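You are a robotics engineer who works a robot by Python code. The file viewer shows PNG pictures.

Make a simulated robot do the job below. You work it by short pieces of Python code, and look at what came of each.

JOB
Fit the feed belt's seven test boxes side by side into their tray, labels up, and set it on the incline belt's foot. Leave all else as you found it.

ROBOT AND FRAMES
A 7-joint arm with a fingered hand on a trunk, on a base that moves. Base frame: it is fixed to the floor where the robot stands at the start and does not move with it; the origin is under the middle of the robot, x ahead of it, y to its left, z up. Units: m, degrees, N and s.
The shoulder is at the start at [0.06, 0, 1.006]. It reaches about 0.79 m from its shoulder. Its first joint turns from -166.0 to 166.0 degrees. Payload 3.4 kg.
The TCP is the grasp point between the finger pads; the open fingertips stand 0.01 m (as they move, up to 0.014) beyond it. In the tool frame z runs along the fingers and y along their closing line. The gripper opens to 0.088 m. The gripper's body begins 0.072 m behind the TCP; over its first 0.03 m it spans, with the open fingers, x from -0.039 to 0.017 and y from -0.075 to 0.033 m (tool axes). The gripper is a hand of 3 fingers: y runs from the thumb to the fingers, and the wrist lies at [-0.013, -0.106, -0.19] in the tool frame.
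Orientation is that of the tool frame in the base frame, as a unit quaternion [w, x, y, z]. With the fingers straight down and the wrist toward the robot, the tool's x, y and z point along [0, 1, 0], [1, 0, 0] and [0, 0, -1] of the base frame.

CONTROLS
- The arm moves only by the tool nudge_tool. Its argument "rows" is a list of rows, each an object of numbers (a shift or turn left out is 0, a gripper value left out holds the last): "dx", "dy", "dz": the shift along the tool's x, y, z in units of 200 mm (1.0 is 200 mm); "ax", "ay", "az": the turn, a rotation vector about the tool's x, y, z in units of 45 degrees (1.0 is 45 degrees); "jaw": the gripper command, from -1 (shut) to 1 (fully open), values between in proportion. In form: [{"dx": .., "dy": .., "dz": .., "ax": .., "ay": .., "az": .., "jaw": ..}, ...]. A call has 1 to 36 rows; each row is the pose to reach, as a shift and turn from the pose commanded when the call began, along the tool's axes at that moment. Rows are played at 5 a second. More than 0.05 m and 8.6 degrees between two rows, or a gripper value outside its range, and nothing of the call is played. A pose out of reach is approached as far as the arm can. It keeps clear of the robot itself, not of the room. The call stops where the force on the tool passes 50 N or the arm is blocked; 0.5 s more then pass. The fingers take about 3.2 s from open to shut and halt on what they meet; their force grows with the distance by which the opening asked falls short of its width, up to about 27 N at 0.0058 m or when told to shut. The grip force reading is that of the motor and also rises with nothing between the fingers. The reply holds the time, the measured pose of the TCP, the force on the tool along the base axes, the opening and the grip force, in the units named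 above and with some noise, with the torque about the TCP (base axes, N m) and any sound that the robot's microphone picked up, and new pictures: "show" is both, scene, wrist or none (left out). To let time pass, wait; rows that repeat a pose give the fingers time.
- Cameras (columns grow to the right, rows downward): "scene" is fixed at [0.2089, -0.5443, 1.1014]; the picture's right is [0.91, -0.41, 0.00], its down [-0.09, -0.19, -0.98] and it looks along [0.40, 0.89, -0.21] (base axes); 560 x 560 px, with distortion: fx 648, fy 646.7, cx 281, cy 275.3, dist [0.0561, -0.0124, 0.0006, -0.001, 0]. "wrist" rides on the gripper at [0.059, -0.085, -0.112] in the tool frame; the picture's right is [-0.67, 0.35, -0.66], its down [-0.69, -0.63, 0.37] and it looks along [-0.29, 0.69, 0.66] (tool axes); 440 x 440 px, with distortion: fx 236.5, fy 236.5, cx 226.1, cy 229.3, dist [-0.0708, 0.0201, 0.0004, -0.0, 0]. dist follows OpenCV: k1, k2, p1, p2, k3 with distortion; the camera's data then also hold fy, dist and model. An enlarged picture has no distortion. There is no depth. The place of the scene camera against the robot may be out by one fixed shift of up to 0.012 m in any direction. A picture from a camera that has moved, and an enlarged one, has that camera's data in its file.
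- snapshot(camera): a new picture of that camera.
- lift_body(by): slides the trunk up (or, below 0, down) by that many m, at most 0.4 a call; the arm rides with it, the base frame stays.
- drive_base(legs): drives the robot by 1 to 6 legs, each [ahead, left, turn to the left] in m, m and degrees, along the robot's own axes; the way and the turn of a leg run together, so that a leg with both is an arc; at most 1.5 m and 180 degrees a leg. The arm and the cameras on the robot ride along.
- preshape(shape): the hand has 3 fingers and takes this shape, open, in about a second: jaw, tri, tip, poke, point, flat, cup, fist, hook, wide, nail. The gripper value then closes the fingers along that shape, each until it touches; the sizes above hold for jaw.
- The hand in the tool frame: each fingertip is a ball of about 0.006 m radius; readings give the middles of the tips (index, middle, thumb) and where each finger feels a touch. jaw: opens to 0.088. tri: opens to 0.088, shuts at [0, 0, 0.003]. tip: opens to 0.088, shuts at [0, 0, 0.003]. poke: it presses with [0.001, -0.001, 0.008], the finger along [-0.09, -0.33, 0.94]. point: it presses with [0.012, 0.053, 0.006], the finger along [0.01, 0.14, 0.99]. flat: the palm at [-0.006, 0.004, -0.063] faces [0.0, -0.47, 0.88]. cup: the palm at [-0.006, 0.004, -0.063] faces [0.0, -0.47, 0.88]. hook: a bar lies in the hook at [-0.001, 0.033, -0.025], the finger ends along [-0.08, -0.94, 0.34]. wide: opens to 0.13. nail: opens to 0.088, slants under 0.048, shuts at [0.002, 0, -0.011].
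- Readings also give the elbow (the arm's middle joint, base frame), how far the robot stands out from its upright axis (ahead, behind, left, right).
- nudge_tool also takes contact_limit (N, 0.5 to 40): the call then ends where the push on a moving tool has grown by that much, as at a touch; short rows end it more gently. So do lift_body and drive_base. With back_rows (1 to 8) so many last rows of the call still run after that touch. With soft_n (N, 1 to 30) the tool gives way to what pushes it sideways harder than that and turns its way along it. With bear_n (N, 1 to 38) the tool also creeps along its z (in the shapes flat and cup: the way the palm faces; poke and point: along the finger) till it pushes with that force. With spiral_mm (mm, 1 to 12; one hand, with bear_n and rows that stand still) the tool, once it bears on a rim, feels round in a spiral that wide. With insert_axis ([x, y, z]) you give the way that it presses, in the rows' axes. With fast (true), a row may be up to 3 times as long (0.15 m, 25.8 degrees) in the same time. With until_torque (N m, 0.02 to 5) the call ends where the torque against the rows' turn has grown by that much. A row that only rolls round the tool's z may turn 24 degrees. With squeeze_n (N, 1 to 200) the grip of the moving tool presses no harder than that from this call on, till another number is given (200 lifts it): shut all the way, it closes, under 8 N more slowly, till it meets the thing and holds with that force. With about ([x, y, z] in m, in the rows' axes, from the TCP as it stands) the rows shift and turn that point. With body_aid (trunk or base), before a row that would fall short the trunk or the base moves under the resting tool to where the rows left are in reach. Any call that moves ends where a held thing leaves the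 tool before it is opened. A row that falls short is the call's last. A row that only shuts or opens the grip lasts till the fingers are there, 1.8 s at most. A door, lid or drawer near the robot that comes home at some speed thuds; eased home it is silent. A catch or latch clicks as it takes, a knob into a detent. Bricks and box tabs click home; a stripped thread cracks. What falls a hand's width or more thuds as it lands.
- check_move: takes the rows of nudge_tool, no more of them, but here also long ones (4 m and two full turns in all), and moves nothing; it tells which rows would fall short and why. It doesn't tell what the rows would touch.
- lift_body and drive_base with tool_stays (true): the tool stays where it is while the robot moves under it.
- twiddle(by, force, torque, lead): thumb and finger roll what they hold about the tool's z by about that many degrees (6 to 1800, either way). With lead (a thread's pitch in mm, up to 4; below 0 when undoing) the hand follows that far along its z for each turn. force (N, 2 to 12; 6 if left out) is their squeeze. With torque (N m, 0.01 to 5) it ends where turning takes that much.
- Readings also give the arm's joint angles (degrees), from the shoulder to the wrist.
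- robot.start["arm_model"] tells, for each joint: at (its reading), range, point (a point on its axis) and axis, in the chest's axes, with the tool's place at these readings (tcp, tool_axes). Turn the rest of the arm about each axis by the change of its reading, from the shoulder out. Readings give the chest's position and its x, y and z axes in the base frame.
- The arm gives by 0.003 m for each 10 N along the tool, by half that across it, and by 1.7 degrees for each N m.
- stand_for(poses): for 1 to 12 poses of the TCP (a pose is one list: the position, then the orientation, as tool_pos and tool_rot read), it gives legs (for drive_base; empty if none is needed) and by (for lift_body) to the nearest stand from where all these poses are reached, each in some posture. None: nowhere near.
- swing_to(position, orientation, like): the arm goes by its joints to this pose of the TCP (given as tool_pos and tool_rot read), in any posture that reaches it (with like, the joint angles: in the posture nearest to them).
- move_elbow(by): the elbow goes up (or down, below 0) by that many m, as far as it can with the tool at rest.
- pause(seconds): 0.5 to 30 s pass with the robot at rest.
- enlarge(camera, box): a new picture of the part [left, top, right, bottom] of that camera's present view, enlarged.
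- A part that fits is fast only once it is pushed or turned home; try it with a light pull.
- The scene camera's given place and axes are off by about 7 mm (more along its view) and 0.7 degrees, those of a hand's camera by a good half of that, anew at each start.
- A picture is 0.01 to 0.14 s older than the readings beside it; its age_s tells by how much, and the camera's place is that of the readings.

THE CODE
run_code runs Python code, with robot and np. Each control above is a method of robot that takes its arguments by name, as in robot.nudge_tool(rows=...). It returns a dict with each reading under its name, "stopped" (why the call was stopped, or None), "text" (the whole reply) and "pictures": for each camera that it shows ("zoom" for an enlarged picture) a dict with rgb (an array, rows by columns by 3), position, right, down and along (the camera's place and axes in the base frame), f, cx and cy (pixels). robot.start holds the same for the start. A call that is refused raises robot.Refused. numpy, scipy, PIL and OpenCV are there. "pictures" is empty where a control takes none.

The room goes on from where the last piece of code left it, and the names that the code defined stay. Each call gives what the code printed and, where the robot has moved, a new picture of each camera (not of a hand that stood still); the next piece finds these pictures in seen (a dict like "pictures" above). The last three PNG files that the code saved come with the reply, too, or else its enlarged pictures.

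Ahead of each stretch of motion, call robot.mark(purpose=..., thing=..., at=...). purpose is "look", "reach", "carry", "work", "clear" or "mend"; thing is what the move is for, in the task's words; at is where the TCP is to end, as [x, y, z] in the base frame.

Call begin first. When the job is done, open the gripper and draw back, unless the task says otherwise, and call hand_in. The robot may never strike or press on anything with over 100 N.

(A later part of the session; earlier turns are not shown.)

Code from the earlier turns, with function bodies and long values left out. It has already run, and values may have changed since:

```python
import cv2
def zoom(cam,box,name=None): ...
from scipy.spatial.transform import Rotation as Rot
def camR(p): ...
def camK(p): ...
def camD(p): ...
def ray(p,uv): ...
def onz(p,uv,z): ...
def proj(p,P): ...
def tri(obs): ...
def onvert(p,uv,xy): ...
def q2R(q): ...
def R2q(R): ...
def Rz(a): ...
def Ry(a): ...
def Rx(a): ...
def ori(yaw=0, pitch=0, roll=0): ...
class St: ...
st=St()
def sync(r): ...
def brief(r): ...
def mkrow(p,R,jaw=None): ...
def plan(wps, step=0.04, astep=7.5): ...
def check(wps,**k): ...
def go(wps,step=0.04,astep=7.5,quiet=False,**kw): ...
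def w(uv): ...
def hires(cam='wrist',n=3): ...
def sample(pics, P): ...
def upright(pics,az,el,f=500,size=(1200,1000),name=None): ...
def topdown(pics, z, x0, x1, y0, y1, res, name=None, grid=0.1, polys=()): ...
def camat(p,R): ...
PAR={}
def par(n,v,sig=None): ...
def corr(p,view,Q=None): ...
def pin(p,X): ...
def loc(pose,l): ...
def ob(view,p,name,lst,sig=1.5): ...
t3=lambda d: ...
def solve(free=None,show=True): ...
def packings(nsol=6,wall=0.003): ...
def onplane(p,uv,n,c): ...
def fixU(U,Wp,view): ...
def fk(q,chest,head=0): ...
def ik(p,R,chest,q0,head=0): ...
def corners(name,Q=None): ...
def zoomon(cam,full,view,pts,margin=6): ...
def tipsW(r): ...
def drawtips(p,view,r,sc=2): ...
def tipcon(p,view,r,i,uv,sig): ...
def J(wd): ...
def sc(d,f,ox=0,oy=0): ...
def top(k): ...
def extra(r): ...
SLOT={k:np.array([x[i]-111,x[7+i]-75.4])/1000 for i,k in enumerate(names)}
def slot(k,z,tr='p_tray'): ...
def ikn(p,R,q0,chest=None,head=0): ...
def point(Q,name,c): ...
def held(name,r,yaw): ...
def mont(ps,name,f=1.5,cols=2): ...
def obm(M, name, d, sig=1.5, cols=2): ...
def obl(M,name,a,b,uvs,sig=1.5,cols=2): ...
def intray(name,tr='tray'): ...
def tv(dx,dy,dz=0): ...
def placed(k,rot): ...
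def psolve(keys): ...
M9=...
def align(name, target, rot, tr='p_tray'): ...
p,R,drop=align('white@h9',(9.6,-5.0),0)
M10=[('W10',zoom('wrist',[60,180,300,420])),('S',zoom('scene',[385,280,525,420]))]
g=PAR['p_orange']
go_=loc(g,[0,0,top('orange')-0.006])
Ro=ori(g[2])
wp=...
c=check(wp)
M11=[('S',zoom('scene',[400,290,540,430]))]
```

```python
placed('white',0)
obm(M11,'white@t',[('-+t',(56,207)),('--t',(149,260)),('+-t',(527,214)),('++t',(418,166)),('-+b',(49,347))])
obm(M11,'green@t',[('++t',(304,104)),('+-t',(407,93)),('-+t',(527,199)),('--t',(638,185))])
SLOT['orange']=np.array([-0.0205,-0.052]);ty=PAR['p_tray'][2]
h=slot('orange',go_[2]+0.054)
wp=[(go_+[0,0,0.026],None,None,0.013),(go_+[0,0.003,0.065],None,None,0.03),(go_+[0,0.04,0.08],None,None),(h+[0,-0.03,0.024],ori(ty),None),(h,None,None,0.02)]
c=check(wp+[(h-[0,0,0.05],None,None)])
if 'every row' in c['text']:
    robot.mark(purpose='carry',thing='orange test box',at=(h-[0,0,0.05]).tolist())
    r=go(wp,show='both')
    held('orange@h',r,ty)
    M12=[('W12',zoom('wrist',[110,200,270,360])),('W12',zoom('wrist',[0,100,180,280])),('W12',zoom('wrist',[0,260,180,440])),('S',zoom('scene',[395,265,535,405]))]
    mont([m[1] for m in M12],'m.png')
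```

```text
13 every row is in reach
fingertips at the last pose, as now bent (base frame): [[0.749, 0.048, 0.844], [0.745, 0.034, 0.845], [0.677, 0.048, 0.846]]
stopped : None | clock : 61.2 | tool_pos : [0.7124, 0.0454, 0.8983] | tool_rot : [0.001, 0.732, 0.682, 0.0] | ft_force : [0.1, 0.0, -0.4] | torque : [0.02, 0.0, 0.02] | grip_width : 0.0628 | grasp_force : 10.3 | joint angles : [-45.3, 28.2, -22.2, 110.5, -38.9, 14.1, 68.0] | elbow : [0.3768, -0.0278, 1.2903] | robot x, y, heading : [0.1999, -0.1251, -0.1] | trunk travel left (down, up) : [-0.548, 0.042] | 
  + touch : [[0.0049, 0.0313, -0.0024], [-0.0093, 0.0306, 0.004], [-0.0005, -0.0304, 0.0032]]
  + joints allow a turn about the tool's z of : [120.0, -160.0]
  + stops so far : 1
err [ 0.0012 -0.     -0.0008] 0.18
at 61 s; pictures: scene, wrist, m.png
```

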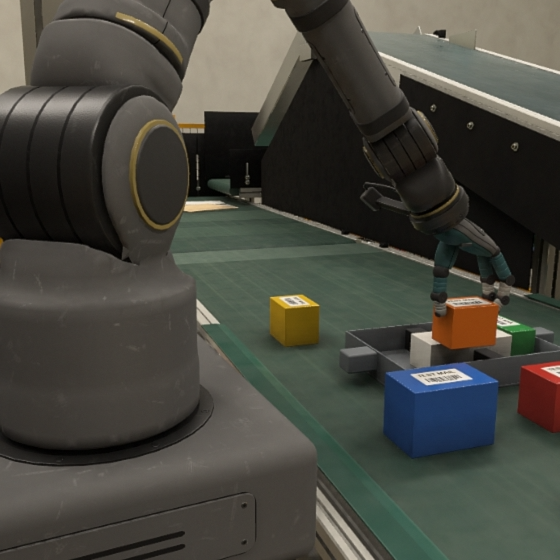

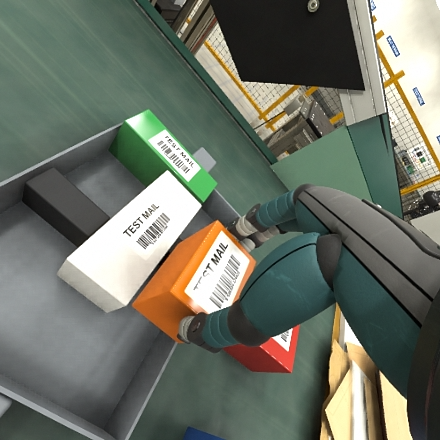

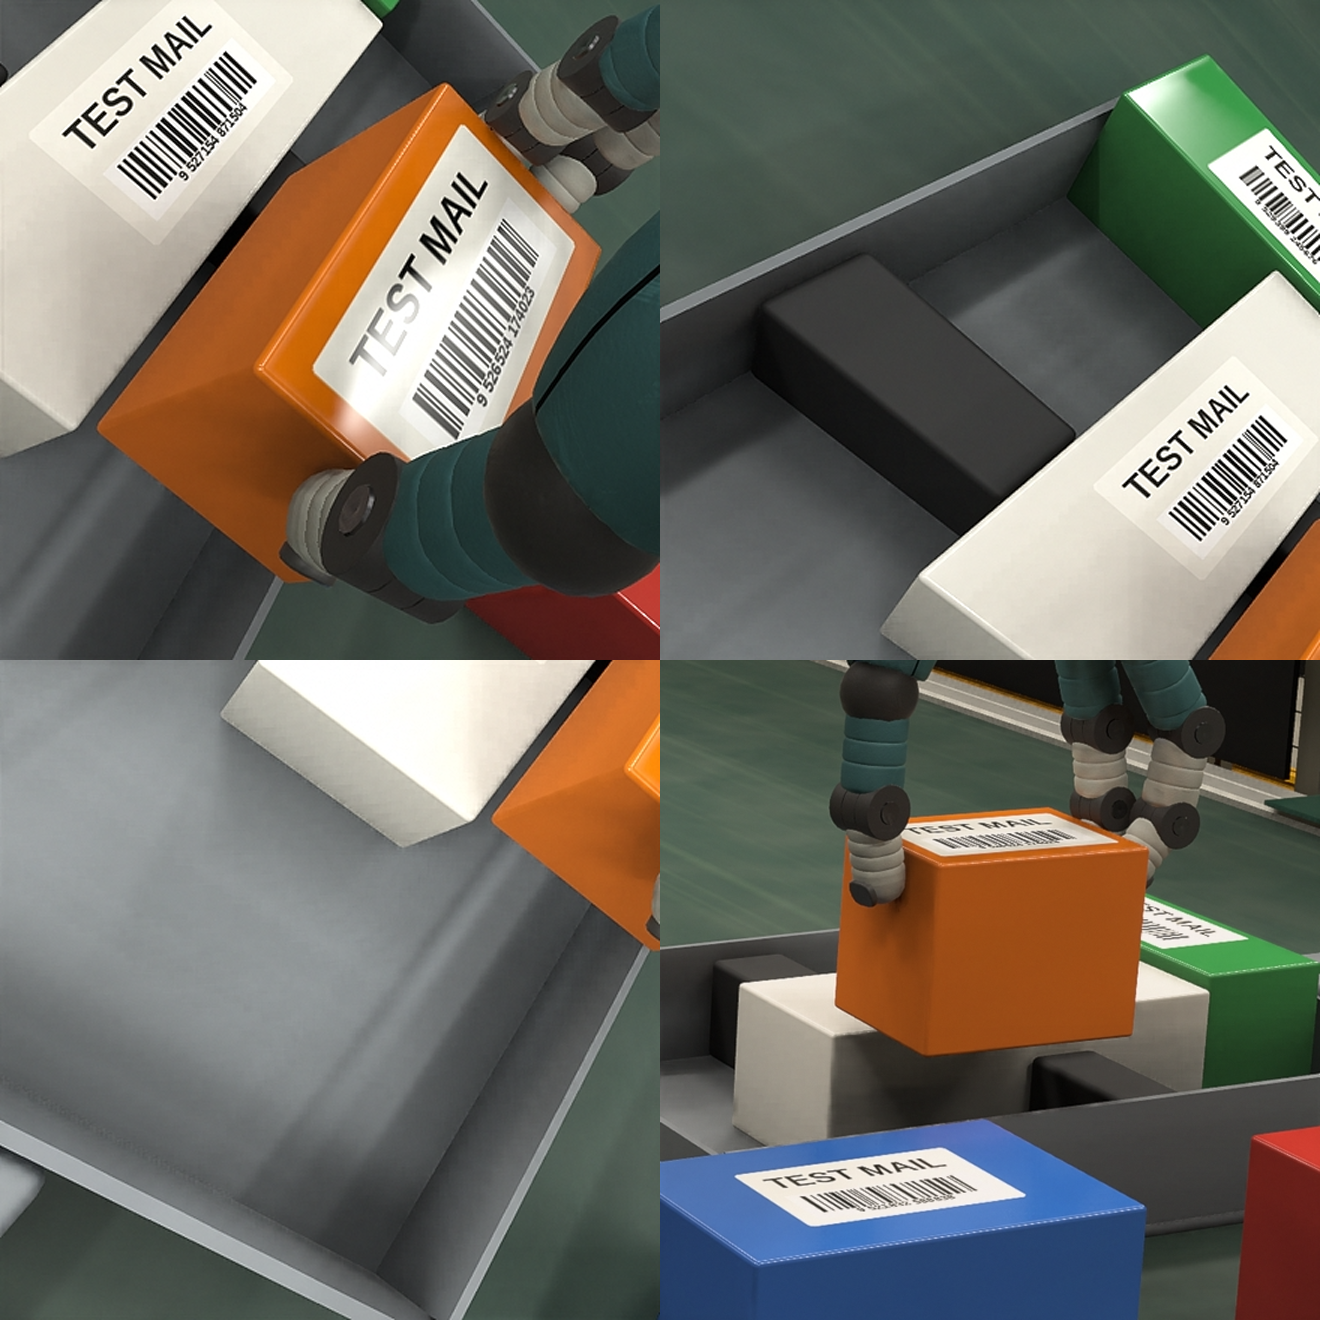

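```python
obm(M12,'orange@h',[('-+t',(256,368)),('++t',(445,81)),('+-t',(603,251)),('-+b',(96,428)),('++b',(291,175)),('--b',(285,583)),('--t',(933,866)),('+-t',(1148,848)),('++t',(1049,807)),('-+b',(834,1005)),('--b',(925,1056)),('+-b',(1133,1035))])
obm(M12,'white@t',[('+-t',(384,23)),('--t',(75,429)),('-+t',(919,576)),('++t',(1276,269)),('-+b',(880,633)),('--b',(403,848))])
obm(M12,'green@t',[('++t',(1124,93)),('+-t',(1206,54)),('++b',(1066,197))])
obl(M12,'tray','-+t','++t',[(661,306),(1110,97)]);obl(M12,'tray','--t','+-t',[(648,950),(456,1319)]);obl(M12,'tray','--t','-+t',[(0,1147),(365,1319)],2)
obl(M12,'in','--t','-+t',[(0,1119),(420,1316)],2);obl(M12,'in','--b','+-b',[(588,905),(378,1270)],2);obl(M12,'A','-+b','--b',[(752,372),(960,534)],2)
psolve(['wrist','zb','p_tray','d_tray','blkA','blkB','p_orange@h','d_orange']);intray('white@t');intray('orange@h')
```

```text
wrist [ 0.0015 -0.0025  0.0033 -0.2778  0.0144  0.039 ] +- [0.0007 0.0006 0.001  0.0896 0.0827 0.082 ]
zb [0.8021] +- [0.0012]
d_orange [0.0609 0.0423 0.049 ] +- [0.0003 0.0002 0.0003]
p_tray [ 0.7353  0.0961 -4.2402] +- [0.0006 0.0006 0.1006]
d_tray [0.2276 0.1573 0.0375 0.0034 0.0033] +- [0.0005 0.0004 0.0004 0.0002 0.0004]
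blkA [-0.0113  0.0227  0.0548  0.0327] +- [0.0002 0.0004 0.0003 0.0004]
blkB [0.0223 0.0196 0.0445 0.0324] +- [0.0004 0.0005 0.0004 0.0005]
p_orange@h [ 0.712   0.0459 -6.0719  0.9043  0.3211  0.2426] +- [0.0006 0.0006 0.257  0.0012 0.287  0.2383]
bad S0 red (-1, -1, 0) [-6.1384 -0.1247]
rms 0.7395475914736018
white@t bottom centre [11.0365 -5.4389  3.3121] top centre [11.0365 -5.4389 44.528 ] yaw -0.2 
  X [-48.7  70.8] Y [-29.3  18.4] inner [110.4  75.3]
orange@h bottom centre [-19.6809 -51.4844  53.1259] top centre [-19.4537 -51.7429 102.1215] yaw -1.83 
  X [-50.8  11.4] Y [-73.6 -29.4] inner [110.4  75.3]
at 61 s; pictures: none, as the robot has not moved
```

```python
p,R,drop=align('orange@h',(-19.7,-52.2),0)
r=go([(p+[0,0,-0.004],R,None,0.004),(p+[0,0,-drop+0.001],R,None,0.008)],contact_limit=3,show='both')
M13=[('W13',zoom('wrist',[60,140,300,380])),('S',zoom('scene',[395,280,535,420]))]
mont([m[1] for m in M13],'m.png')
```

```text
shift [-0.2407 -0.4906  0.0008] drop 0.04981372140154597
stopped : None | clock : 64.0 | tool_pos : [0.7104, 0.0451, 0.8508] | tool_rot : [0.003, 0.721, 0.693, 0.0] | ft_force : [0.0, -0.4, -0.3] | torque : [-0.02, 0.04, 0.03] | grip_width : 0.062 | grasp_force : 10.1 | joint angles : [-50.8, 37.4, -28.9, 110.9, -39.6, 4.6, 72.8] | elbow : [0.3897, 0.0016, 1.2617] | robot x, y, heading : [0.1999, -0.1251, -0.1] | trunk travel left (down, up) : [-0.548, 0.042] | 
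  + touch : [[0.0052, 0.0311, -0.0024], [-0.0089, 0.0312, 0.0043], [-0.0008, -0.0299, 0.0026]]
  + joints allow a turn about the tool's z of : [130.0, -30.0]
  + stops so far : 1
err [-0.0006  0.0002  0.0005] 0.11
at 64 s; pictures: scene, wrist, m.png
```

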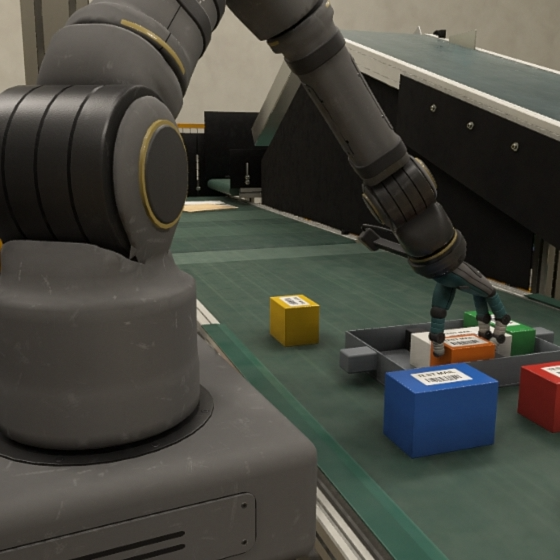

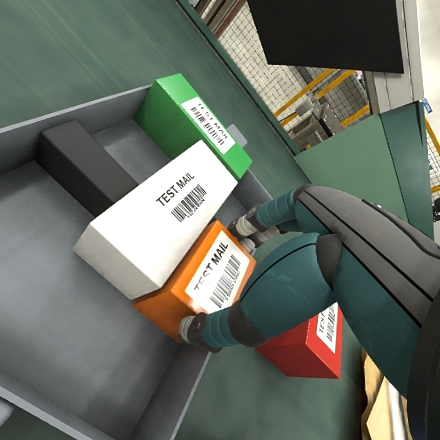

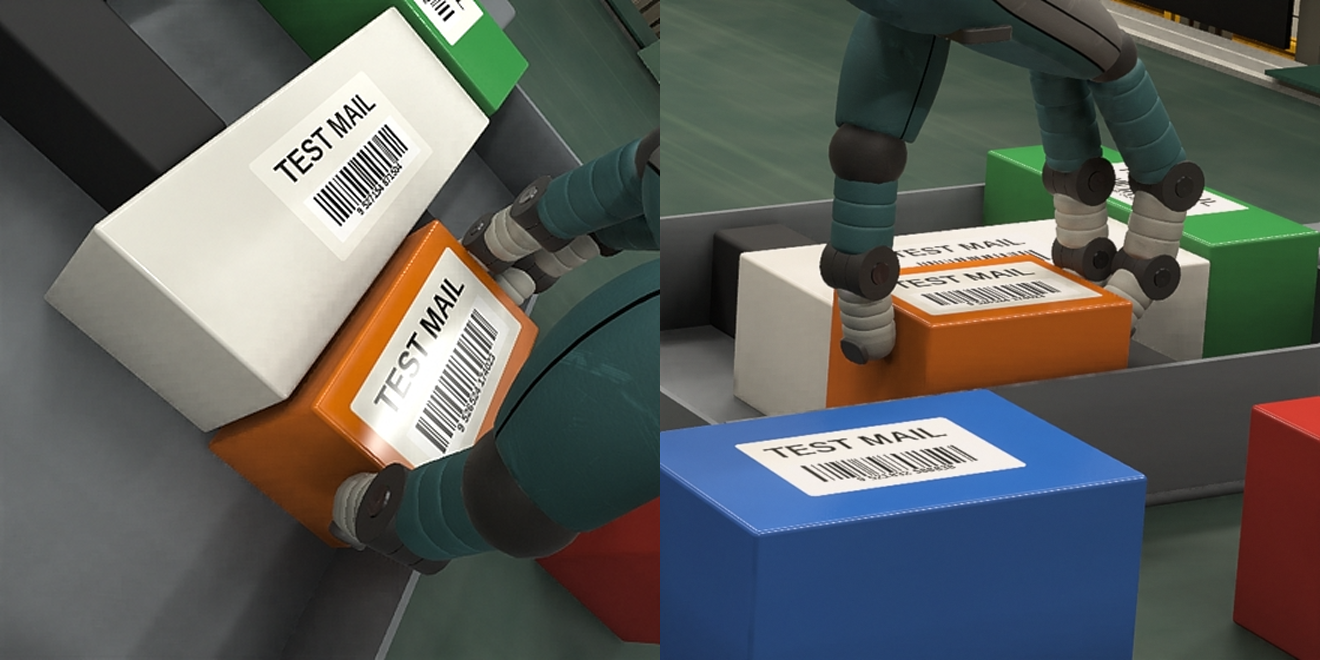

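```python
robot.mark(purpose='clear',thing='orange test box',at=(st.p+[0,0,0.05]).tolist())
r=go([(None,None,J(0.078))],quiet=True)
g=PAR['p_red'];gr=loc(g,[0,0,top('red')-0.0055]);Rr=ori(g[2]+90)
wp=[(st.p+[0,0,0.018],None,None),(st.p+[0,-0.003,0.05],ori(2),None),(gr+[0,0.005,0.06],ori(80),J(0.074)),(gr+[0,0,0.018],Rr,None,0.026),(gr,None,None,0.009)]
c=check(wp)
if 'every row' in c['text']:
    robot.mark(purpose='reach',thing='red test box',at=gr.tolist())
    r=go(wp)
    if not r['stopped']:
        r=go([(None,None,-1)],squeeze_n=10,show='wrist');print(r['fingertips'])
M14=[('S',zoom('scene',[400,290,540,430]))];mont([m[1] for m in M14],'m.png')
```

```text
17 every row is in reach
fingertips at the last pose, as now bent (base frame): [[0.751, -0.033, 0.845], [0.765, -0.031, 0.845], [0.751, -0.121, 0.846]]
stopped : None | clock : 69.8 | tool_pos : [0.7538, -0.0763, 0.8505] | tool_rot : [-0.001, 0.038, 0.999, 0.002] | ft_force : [0.5, 0.3, 0.7] | torque : [0.0, 0.01, -0.01] | grip_width : 0.0744 | grasp_force : 0.0 | joint angles : [43.5, 80.3, 71.3, 72.2, -37.6, 61.0, -74.8] | elbow : [0.4706, -0.2829, 1.1064] | robot x, y, heading : [0.1999, -0.1251, -0.1] | trunk travel left (down, up) : [-0.548, 0.042] | 
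  + joints allow a turn about the tool's z of : [220.0, -40.0]
  + stops so far : 1
err [ 0.0008 -0.0007  0.0012] 0.32
stopped : None | clock : 71.5 | tool_pos : [0.7538, -0.0764, 0.8504] | tool_rot : [-0.001, 0.038, 0.999, 0.001] | ft_force : [0.2, -0.8, 0.0] | torque : [-0.02, 0.03, -0.02] | grip_width : 0.0478 | grasp_force : 10.5 | joint angles : [43.5, 80.3, 71.3, 72.2, -37.6, 61.0, -74.8] | elbow : [0.4706, -0.2829, 1.1064] | robot x, y, heading : [0.1999, -0.1251, -0.1] | trunk travel left (down, up) : [-0.548, 0.042] | 
  + mean force : [0.0, -0.2, -0.16]
  + touch : [[0.0046, 0.0255, 0.0037], [-0.0087, 0.0252, 0.0028], [-0.0003, -0.0283, 0.0028]]
  + joints allow a turn about the tool's z of : [220.0, -40.0]
  + stops so far : 1
err [ 0.0008 -0.0008  0.0011] 0.25
[[0.005, 0.0279, 0.0034], [-0.0092, 0.0288, 0.0032], [-0.0002, -0.0321, 0.0034]]
at 72 s; pictures: scene, wrist, m.png
```

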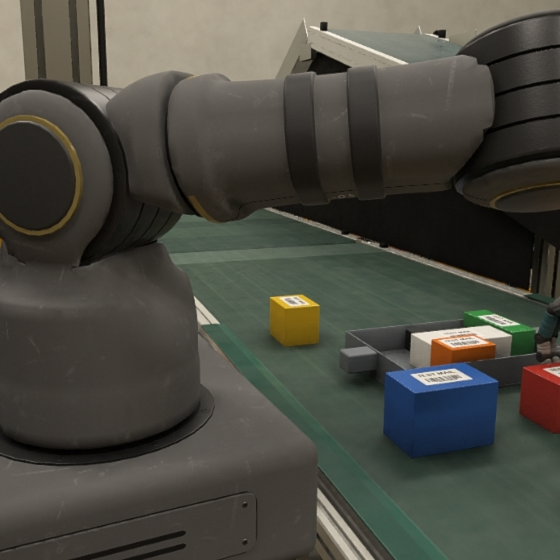

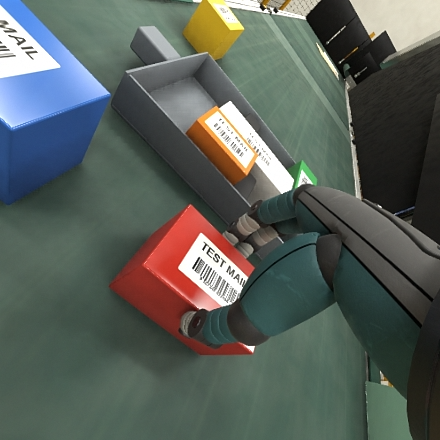

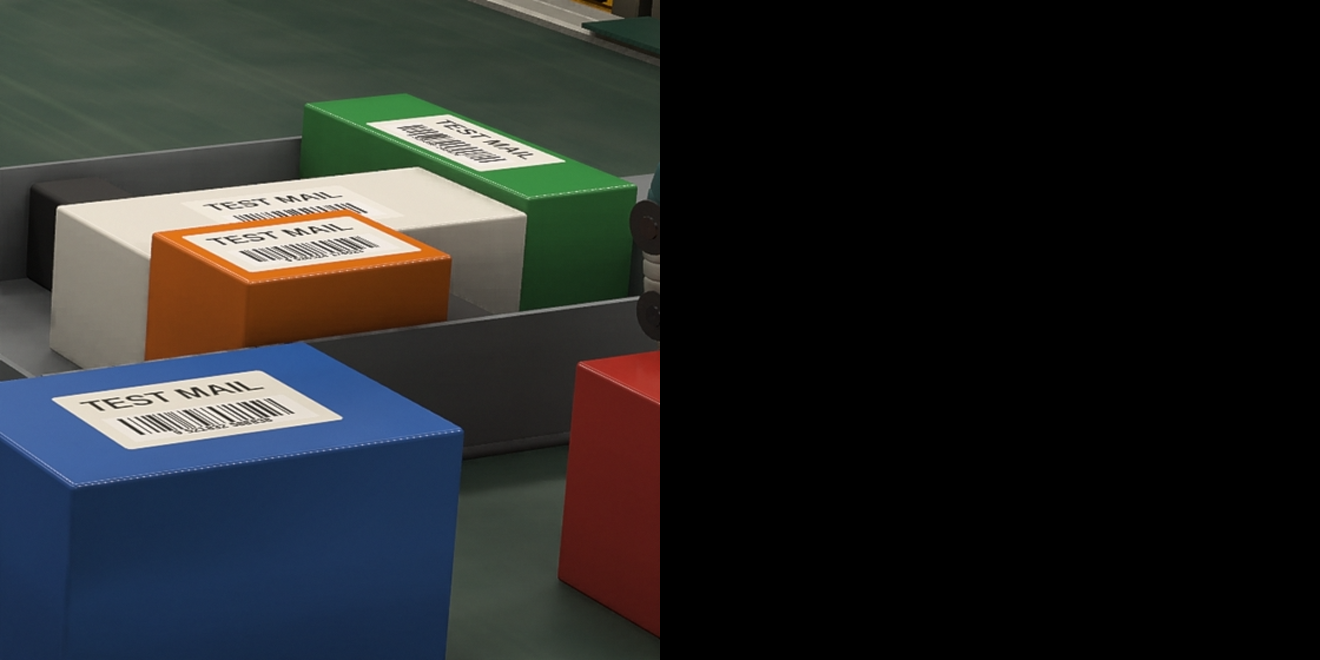

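```python
placed('orange',0)
obm(M14,'orange@t',[('-+t',(152,234)),('--t',(247,284)),('+-t',(452,255)),('++t',(350,210))])
M15=[('W15',zoom('wrist',[100,0,270,170])),('W15',zoom('wrist',[0,40,170,210]))];mont([m[1] for m in M15],'m0.png')
SLOT['red']=np.array([-0.0665,0.0476]);ty=PAR['p_tray'][2]
h=slot('red',gr[2]+0.053)+tv(0,1.4)
wp=[(gr+[0,0,0.026],None,None,0.013),(gr+[0,0.003,0.062],None,None,0.03),(gr+[-0.005,0.04,0.082],None,None),(h+[0.01,-0.03,0.026],ori(ty+90),None),(h,None,None,0.02)]
c=check(wp+[(h-[0,0,0.05],None,None)])
if 'every row' in c['text']:
    robot.mark(purpose='carry',thing='red test box',at=(h-[0,0,0.05]).tolist())
    r=go(wp,show='both')
    held('red@h',r,ty)
    M16=[('W16',zoom('wrist',[80,190,220,330])),('W16',zoom('wrist',[150,290,300,440])),('W16',zoom('wrist',[0,270,170,440])),('S',zoom('scene',[320,245,460,385]))]
    mont([m[1] for m in M16],'m.png')
```

```text
16 every row is in reach
fingertips at the last pose, as now bent (base frame): [[0.67, 0.178, 0.849], [0.684, 0.178, 0.849], [0.67, 0.118, 0.849]]
stopped : None | clock : 74.8 | tool_pos : [0.6734, 0.1496, 0.9035] | tool_rot : [-0.001, 0.038, 0.999, 0.001] | ft_force : [-0.3, 0.5, -0.1] | torque : [0.02, 0.01, 0.03] | grip_width : 0.0463 | grasp_force : 9.9 | joint angles : [23.9, 65.4, 70.6, 90.4, -39.0, 41.2, -42.0] | elbow : [0.4925, -0.1965, 1.1761] | robot x, y, heading : [0.1999, -0.1251, -0.1] | trunk travel left (down, up) : [-0.548, 0.042] | 
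  + touch : [[0.0046, 0.0241, 0.0027], [-0.0087, 0.0241, 0.0031], [0.0005, -0.0278, 0.0022]]
  + joints allow a turn about the tool's z of : [190.0, -70.0]
  + stops so far : 1
err [ 0.0008 -0.0003  0.0012] 0.2
at 75 s; pictures: scene, wrist, m0.png, m.png
```

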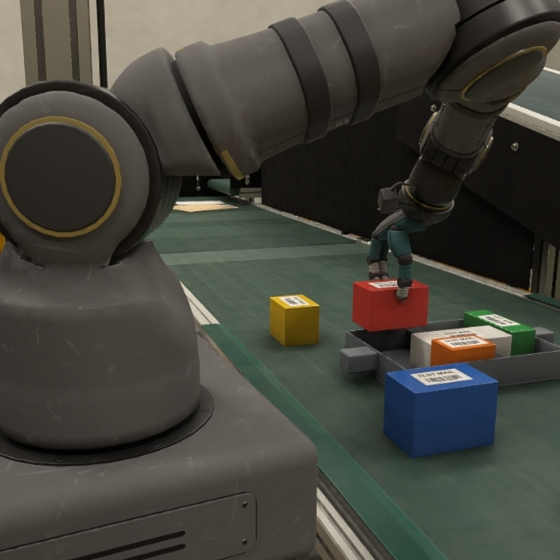

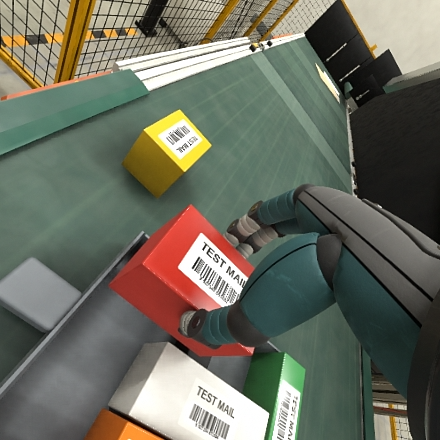

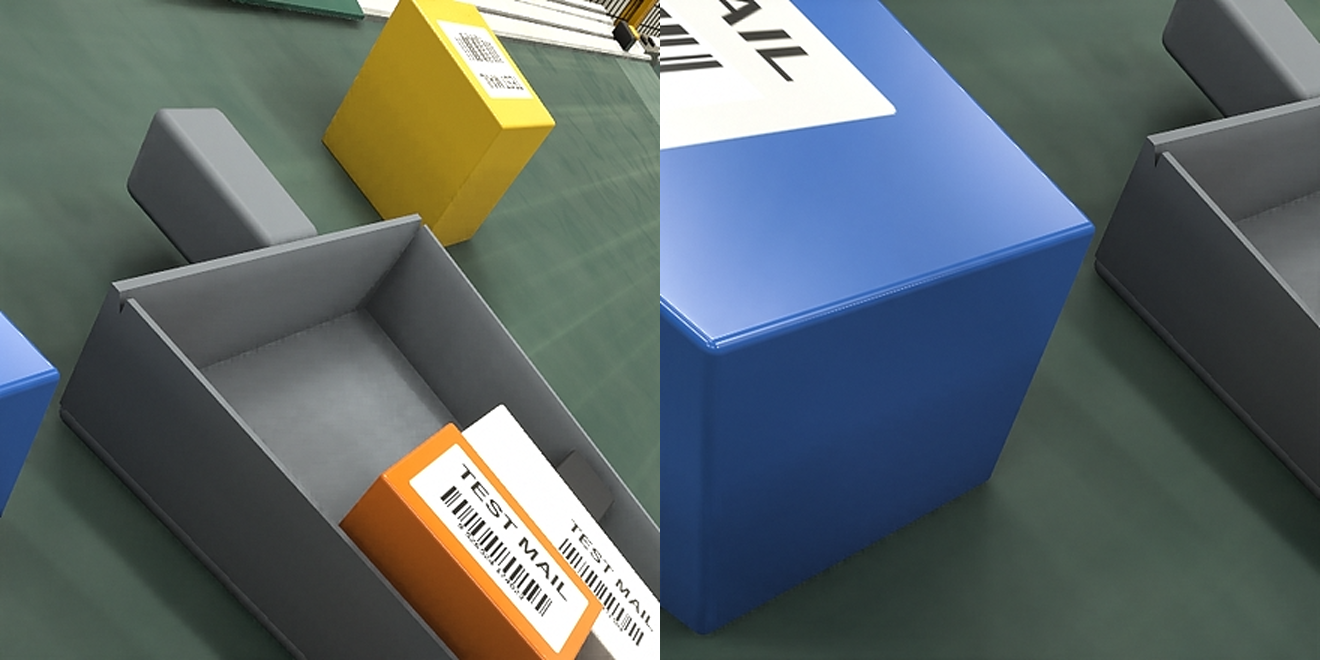

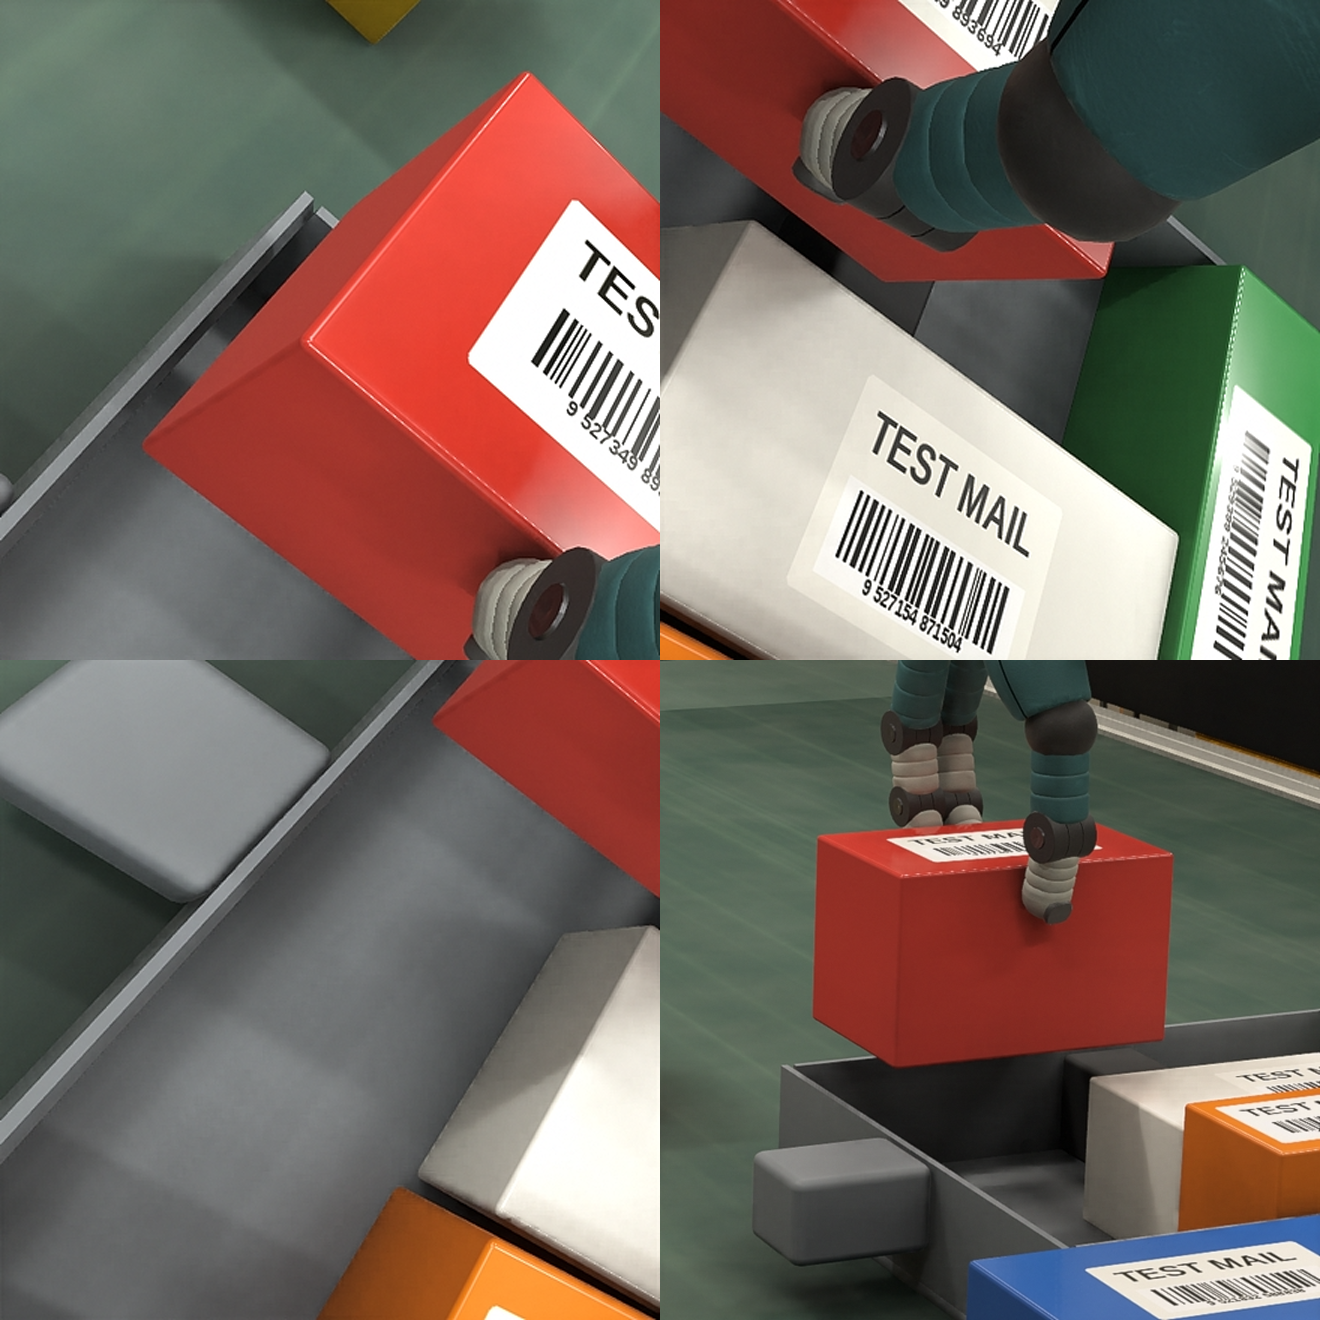

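```python
obm(M15,'yellow',{'--b':(322,140),'+-t':(503,128),'++t':(555,123)})
obm(M15,'tray',{'--t':(111,282),'-+t':(417,213),'--b':(57,415)},2);obm(M15,'in',{'-+b':(359,308)},2)
obm(M15,'blue',{'++t':(1096,227),'+-t':(711,350),'++b':(990,481),'+-b':(703,638)},2)
obm(M15,'orange@t',{'-+t':(451,422),'--t':(383,473)});obm(M15,'white@t',{'-+t':(503,403)})
obm(M16,'red@h',[('--t',(304,343)),('-+t',(527,69)),('--b',(141,445)),('+-b',(884,282)),('+-t',(1106,278)),('-+t',(818,836)),('--t',(900,878)),('+-t',(1174,853)),('-+b',(812,1018)),('--b',(894,1067)),('+-b',(1165,1039))])
obm(M16,'tray',[('-+t',(306,190)),('-+t',(781,1065))]);obl(M16,'tray','--t','-+t',[(30,477),(0,1116)]);obl(M16,'in','--t','-+t',[(0,541),(0,1161),(300,219)])
obm(M16,'white@t',[('-+t',(752,219)),('++t',(1180,534)),('-+b',(560,933)),('--b',(417,1176)),('--t',(496,1215))])
obm(M16,'orange@t',{'-+t':(494,1241),'-+b':(396,1187)});obm(M16,'green@t',{'++t':(1242,265)});obm(M16,'yellow',{'+-b':(374,45)})
psolve(['wrist','zb','p_tray','d_tray','blkA','blkB','p_red@h','d_red','p_yellow','d_yellow','p_blue','d_blue']);intray('white@t');intray('orange@t');intray('red@h')
M17=[('W16',zoom('wrist',[112,98,222,208]))];mont([m[1] for m in M17],'m.png')
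```

```text
wrist [ 0.0015 -0.0026  0.003  -0.2513  0.0039  0.0341] +- [0.0006 0.0005 0.0008 0.0755 0.0744 0.0744]
zb [0.8023] +- [0.0011]
p_yellow [ 0.5996  0.2869 -4.1629] +- [0.0006 0.0009 0.3308]
d_yellow [0.0526 0.0672 0.0572] +- [0.0003 0.0009 0.0003]
p_blue [ 0.5937 -0.0639 -4.4055] +- [0.0004 0.0004 0.165 ]
d_blue [0.0918 0.0552 0.065 ] +- [0.0003 0.0003 0.0002]
d_red [0.0832 0.052  0.0528] +- [0.0003 0.0002 0.0002]
p_tray [ 0.7352  0.0963 -4.2169] +- [0.0004 0.0004 0.0908]
d_tray [0.2277 0.1574 0.0376 0.0034 0.0035] +- [0.0005 0.0004 0.0003 0.0001 0.0003]
blkA [-0.0112  0.0227  0.0548  0.0328] +- [0.0002 0.0004 0.0003 0.0004]
blkB [0.0223 0.0196 0.0445 0.0325] +- [0.0003 0.0005 0.0004 0.0004]
p_red@h [ 0.6737  0.1484 -4.9582  0.9079 -0.2728  0.0022] +- [0.0005 0.0005 0.2391 0.0011 0.2857 0.2486]
bad S0 red (-1, -1, 0) [-6.228  -0.0024]
rms 0.7262590120788979
white@t bottom centre [11.1705 -5.3439  3.5064] top centre [11.1705 -5.3439 44.7495] yaw -0.19 
  X [-48.6  70.9] Y [-29.2  18.5] inner [110.5  75.3]
orange@t bottom centre [-19.7171 -52.4494   3.5064] top centre [-19.7171 -52.4494  52.7603] yaw 0.29 
  X [-50.3  10.9] Y [-73.7 -31.2] inner [110.5  75.3]
red@h bottom centre [-65.1271  47.1637  52.9152] top centre [-65.1435  47.4143 105.6721] yaw -0.74 
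  X [-107.1  -23.2] Y [20.6 73.7] inner [110.5  75.3]
at 75 s; pictures: m.png
```

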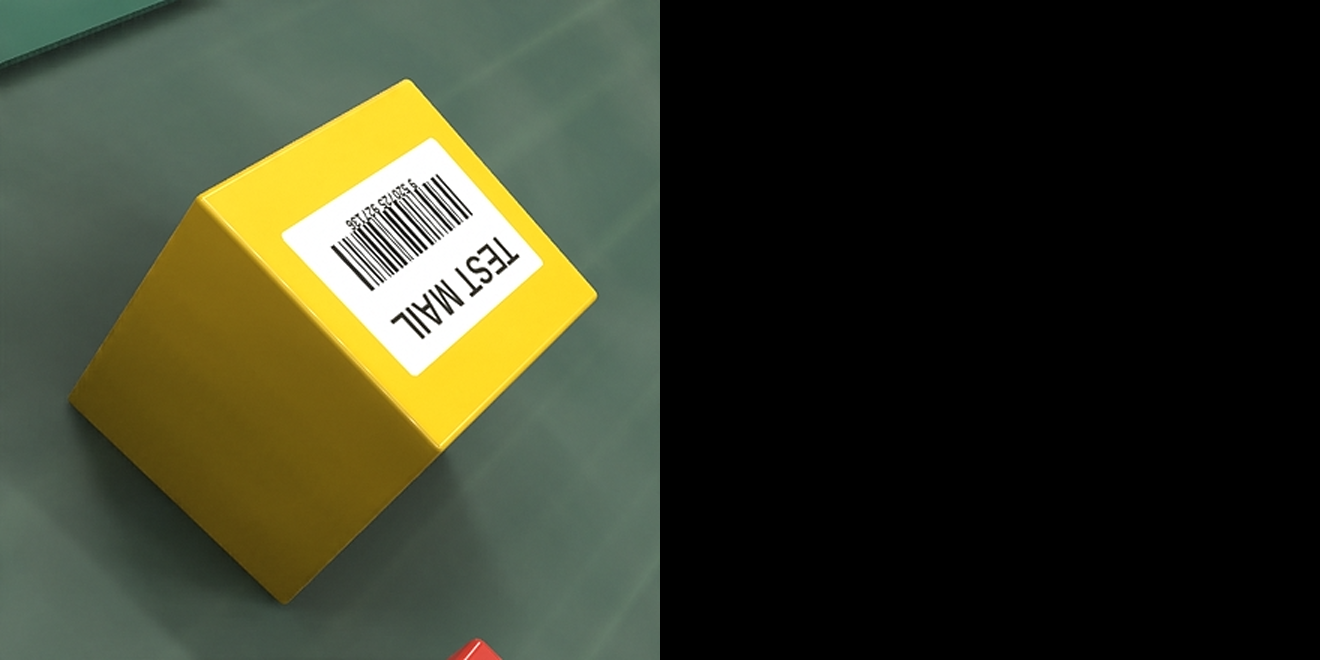

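```python
obm(M17,'yellow',{'--t':(198,196),'-+t':(407,77),'++t':(599,295),'+-t':(441,451),'--b':(67,400),'+-b':(284,606)})
p,R,drop=align('red@h',(-66.5,47.7),0)
r=go([(p+[0,0,-0.003],R,None,0.004),(p+[0,0,-drop+0.001],R,None,0.008)],contact_limit=3,show='both')
M18=[('W18',zoom('wrist',[60,160,300,400])),('S',zoom('scene',[320,275,460,415]))]
mont([m[1] for m in M18],'m.png')
```

```text
shift [-1.351   0.3963  0.0077] drop 0.04940884820227329
RESYNC
stopped : stopped in row 6: the force on the tool changed by as much as was asked; the commanded pose now lies on the row's line, as far along as the tool got | clock : 77.0 | tool_pos : [0.671, 0.1504, 0.8728] | tool_rot : [-0.001, 0.03, 1.0, 0.0] | ft_force : [-0.8, -0.1, -0.5] | torque : [-0.01, 0.01, 0.0] | grip_width : 0.0464 | grasp_force : 10.2 | joint angles : [22.8, 68.0, 67.9, 90.6, -40.1, 38.6, -43.8] | elbow : [0.5006, -0.1926, 1.1586] | robot x, y, heading : [0.1999, -0.1251, -0.1] | trunk travel left (down, up) : [-0.547, 0.043] | 
  + touch : [[0.0047, 0.0243, 0.003], [-0.0084, 0.0237, 0.0032], [0.0003, -0.0273, 0.0014]]
  + joints allow a turn about the tool's z of : [190.0, -70.0]
  + stops so far : 1
  + stopped in row 6 : the force on the tool changed by as much as was asked; the commanded pose now lies on the row's line, as far along as the tool got
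err [-0.0002  0.0001  0.0189] 0.3
at 77 s; pictures: scene, wrist, m.png
```

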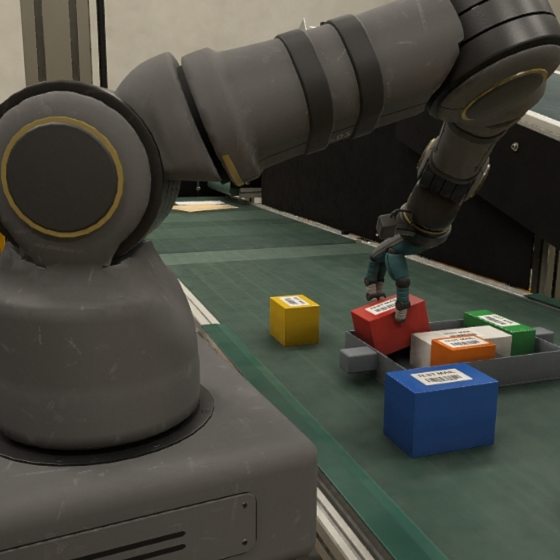

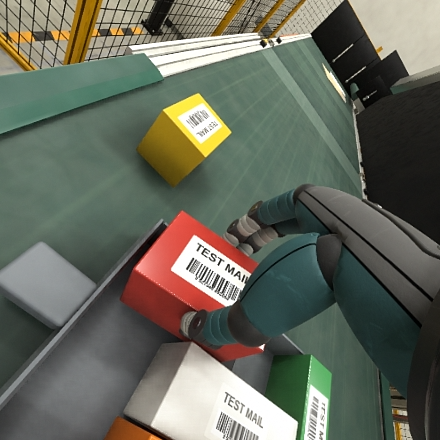

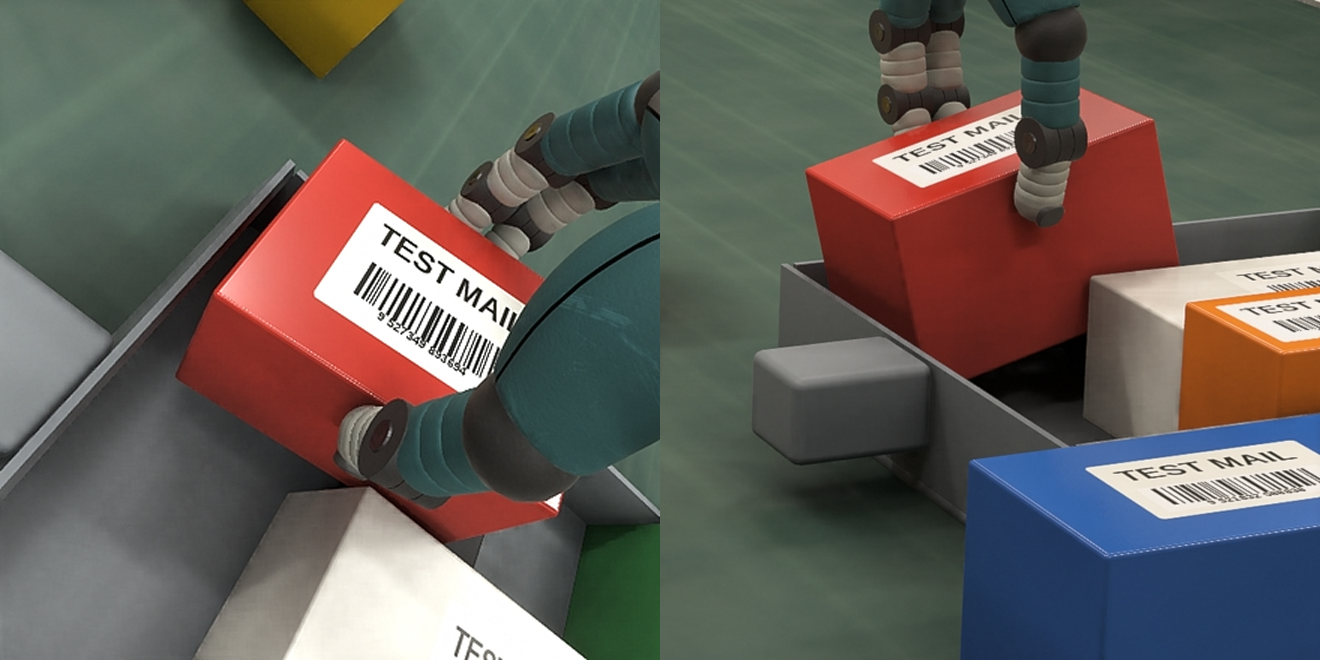

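```python
r18=r
par('p_red@h2',[0.67,0.148,-4.2,0.877,0,-14],[.01,.01,5,.01,10,10])
M19=[('W18',zoom('wrist',[90,190,230,330])),('W18',zoom('wrist',[150,290,300,440])),('W18',zoom('wrist',[0,270,170,440])),('S',zoom('scene',[335,280,445,390]))]
mont([m[1] for m in M19],'m.png')
```

```text
at 77 s; pictures: m.png
```

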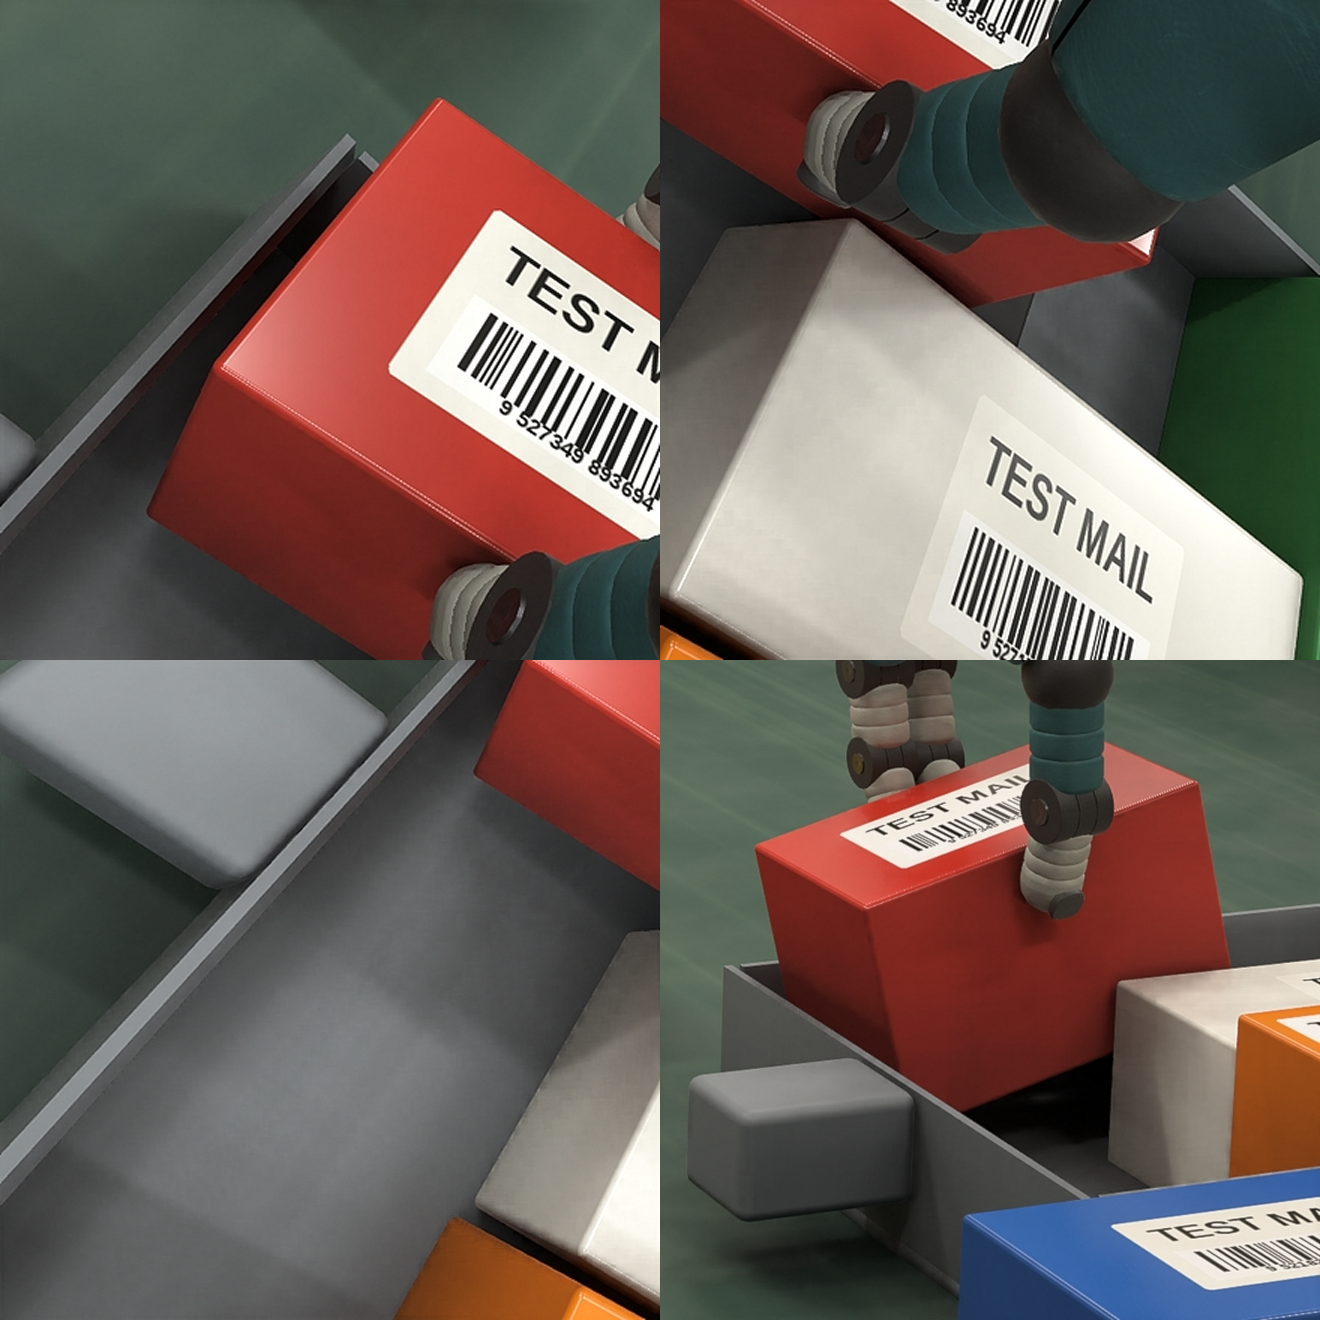

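```python
_point1=point
def point(Q,name,c):
    if '#' in name:
        n,t=name.split('#');X=_point1(Q,n,c);P=Q['p_tray']
        l=loc([0,0,-P[2]],X-[P[0],P[1],0]);return loc(Q['p_tray@'+t],l)
    return _point1(Q,name,c)
par('p_tray@b',PAR['p_tray'],[.003,.003,1.5])
obm(M19,'red@h2',[('--t',(218,364)),('-+t',(439,96)),('--b',(145,515)),('+-t',(1149,263)),('-+t',(754,845)),('--t',(865,910)),('+-t',(1199,783)),('-+b',(790,1013)) ][:-1])
obl(M19,'red@h2','--b','+-b',[(390,659),(962,1110),(1110,1056)]);obl(M19,'red@h2','+-t','+-b',[(977,306),(1229,964)]);obl(M19,'red@h2','-+t','++t',[(659,247),(900,789),(1015,746)])
obm(M19,'tray@b',[('-+t',(348,133)),('-+t',(724,966))]);obl(M19,'tray@b','--t','-+t',[(0,506),(0,1153)],2);obl(M19,'in@b','--t','-+t',[(0,552),(0,1203)],3)
obm(M19,'white@t#b',[('-+t',(853,217)),('++t',(1304,579)),('-+b',(726,228)),('--b',(473,1201)),('--t',(577,1255)),('-+t',(1117,983))])
obm(M19,'orange@t#b',[('-+t',(580,1286)),('-+b',(452,1217)),('-+t',(1239,1016))]);obm(M18,'yellow',{'+-b':(321,79)})
obl(M19,'tray@b','-+t','++t',[(1233,186),(1319,264)])
psolve(['wrist','zb','p_tray','p_tray@b','d_tray','p_red@h2','W18']);intray('red@h2','tray@b')
P=PAR['p_tray@b'];print(((corners('red@h2')-[P[0],P[1],PAR['zb'][0]])@Rz(P[2]))*1000)
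```

```text
wrist [ 0.0014 -0.0026  0.0031 -0.2395  0.0004  0.0352] +- [0.0006 0.0005 0.0008 0.0721 0.0709 0.072 ]
zb [0.802] +- [0.0011]
p_tray [ 0.7353  0.0962 -4.2045] +- [0.0004 0.0004 0.0889]
d_tray [0.2277 0.1574 0.0377 0.0034 0.0036] +- [0.0004 0.0003 0.0003 0.0001 0.0002]
p_red@h2 [  0.6697   0.1482  -3.4435   0.8792  -0.5243 -14.2251] +- [0.0005 0.0006 0.2648 0.0011 0.2922 0.2804]
p_tray@b [ 0.7354  0.0958 -4.3678] +- [0.0005 0.0005 0.1763]
W18 [ 0.0003 -0.0004 -0.0002  0.043   0.0127  0.0099] +- [0.0005 0.0005 0.0005 0.1045 0.0989 0.1026]
bad S0 red (-1, -1, 0) [-6.2929  0.2012]
rms 0.7166295824572937
red@h2 bottom centre [-56.4312  47.7509  25.9241] top centre [-69.427   47.2388  77.1921] yaw 0.92 
  X [-97.2 -15.6] Y [21.1 74.4] inner [110.5  75.3]
[[ -96.3407   21.1284   15.5416]
 [-109.3366   20.6162   66.8095]
 [ -97.2169   73.131    15.839 ]
 [-110.2127   72.6189   67.107 ]
 [ -15.6455   22.3708   36.0093]
 [ -28.6413   21.8587   87.2772]
 [ -16.5217   74.3735   36.3067]
 [ -29.5175   73.8613   87.5746]]
at 77 s; pictures: none, as the robot has not moved
```

```python
def meas(n=5):
    rs=[robot.snapshot(camera='scene') for _ in range(n)]
    if 'tool_pos' not in rs[0]: return np.array(st.last['tool_pos']),q2R(st.last['tool_rot'])
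    P=np.array([x['tool_pos'] for x in rs]);print('meas sd',P.std(0)*1000,'e',(P.mean(0)-st.p)*1000)
    return P.mean(0),Rot.from_matrix([q2R(x['tool_rot']) for x in rs]).mean().as_matrix()
def align(name,target,rot,tr='p_tray'):
    P=PAR['p_'+name];T=PAR[tr];mp,mR=meas()
    Rb=cv2.Rodrigues(np.radians([P[4],P[5],0.]))[0]@Rz(P[2]);dR=Rz(T[2]+rot)@Rb.T
    b=corners(name)[0::2].mean(0);t=loc(T,[target[0]/1000,target[1]/1000,b[2]])
    p=t+dR@(mp-b);drop=b[2]-PAR['zb'][0]-PAR['d_tray'][4]
    print('shift',(p-st.p)*1000,'drop',drop);return p,dR@st.R,drop
p,R,drop=align('red@h2',(-66.5,46.9),0,'p_tray@b')
wp=[(st.p+[0,-0.0005,0.005],None,None),(p+[0,0,0.011],R,None)]
c=check(wp+[(p-[0,0,drop],None,None)],astep=4)
if 'every row' in c['text']:
    robot.mark(purpose='mend',thing='red test box',at=(p-[0,0,drop]).tolist())
    r=go(wp,astep=4,show='both')
    held('red@h3',r,ty)
    M20=[('W20',zoom('wrist',[80,190,220,330])),('W20',zoom('wrist',[150,290,300,440])),('W20',zoom('wrist',[0,270,170,440])),('S',zoom('scene',[335,275,445,385]))]
    mont([m[1] for m in M20],'m.png')
```

```text
shift [ 1.3247 -0.4966  1.5263] drop 0.022366069071626055
6 every row is in reach
fingertips at the last pose, as now bent (base frame): [[0.669, 0.178, 0.85], [0.683, 0.177, 0.847], [0.67, 0.118, 0.85]]
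stopped : None | clock : 78.5 | tool_pos : [0.6728, 0.1492, 0.8848] | tool_rot : [-0.125, 0.037, 0.991, 0.006] | ft_force : [0.7, 1.0, -0.1] | torque : [0.0, -0.01, 0.01] | grip_width : 0.0465 | grasp_force : 10.3 | joint angles : [18.9, 74.2, 70.1, 76.2, -31.6, 54.9, -45.6] | elbow : [0.5087, -0.1783, 1.1339] | robot x, y, heading : [0.1999, -0.1251, -0.1] | trunk travel left (down, up) : [-0.547, 0.043] | 
  + touch : [[0.0056, 0.0241, 0.0029], [-0.0084, 0.0238, 0.0043], [0.0004, -0.0275, 0.0022]]
  + joints allow a turn about the tool's z of : [160.0, -40.0]
  + stops so far : 1
err [ 0.0005 -0.0007 -0.0005] 0.48
at 79 s; pictures: scene, wrist, m.png
```

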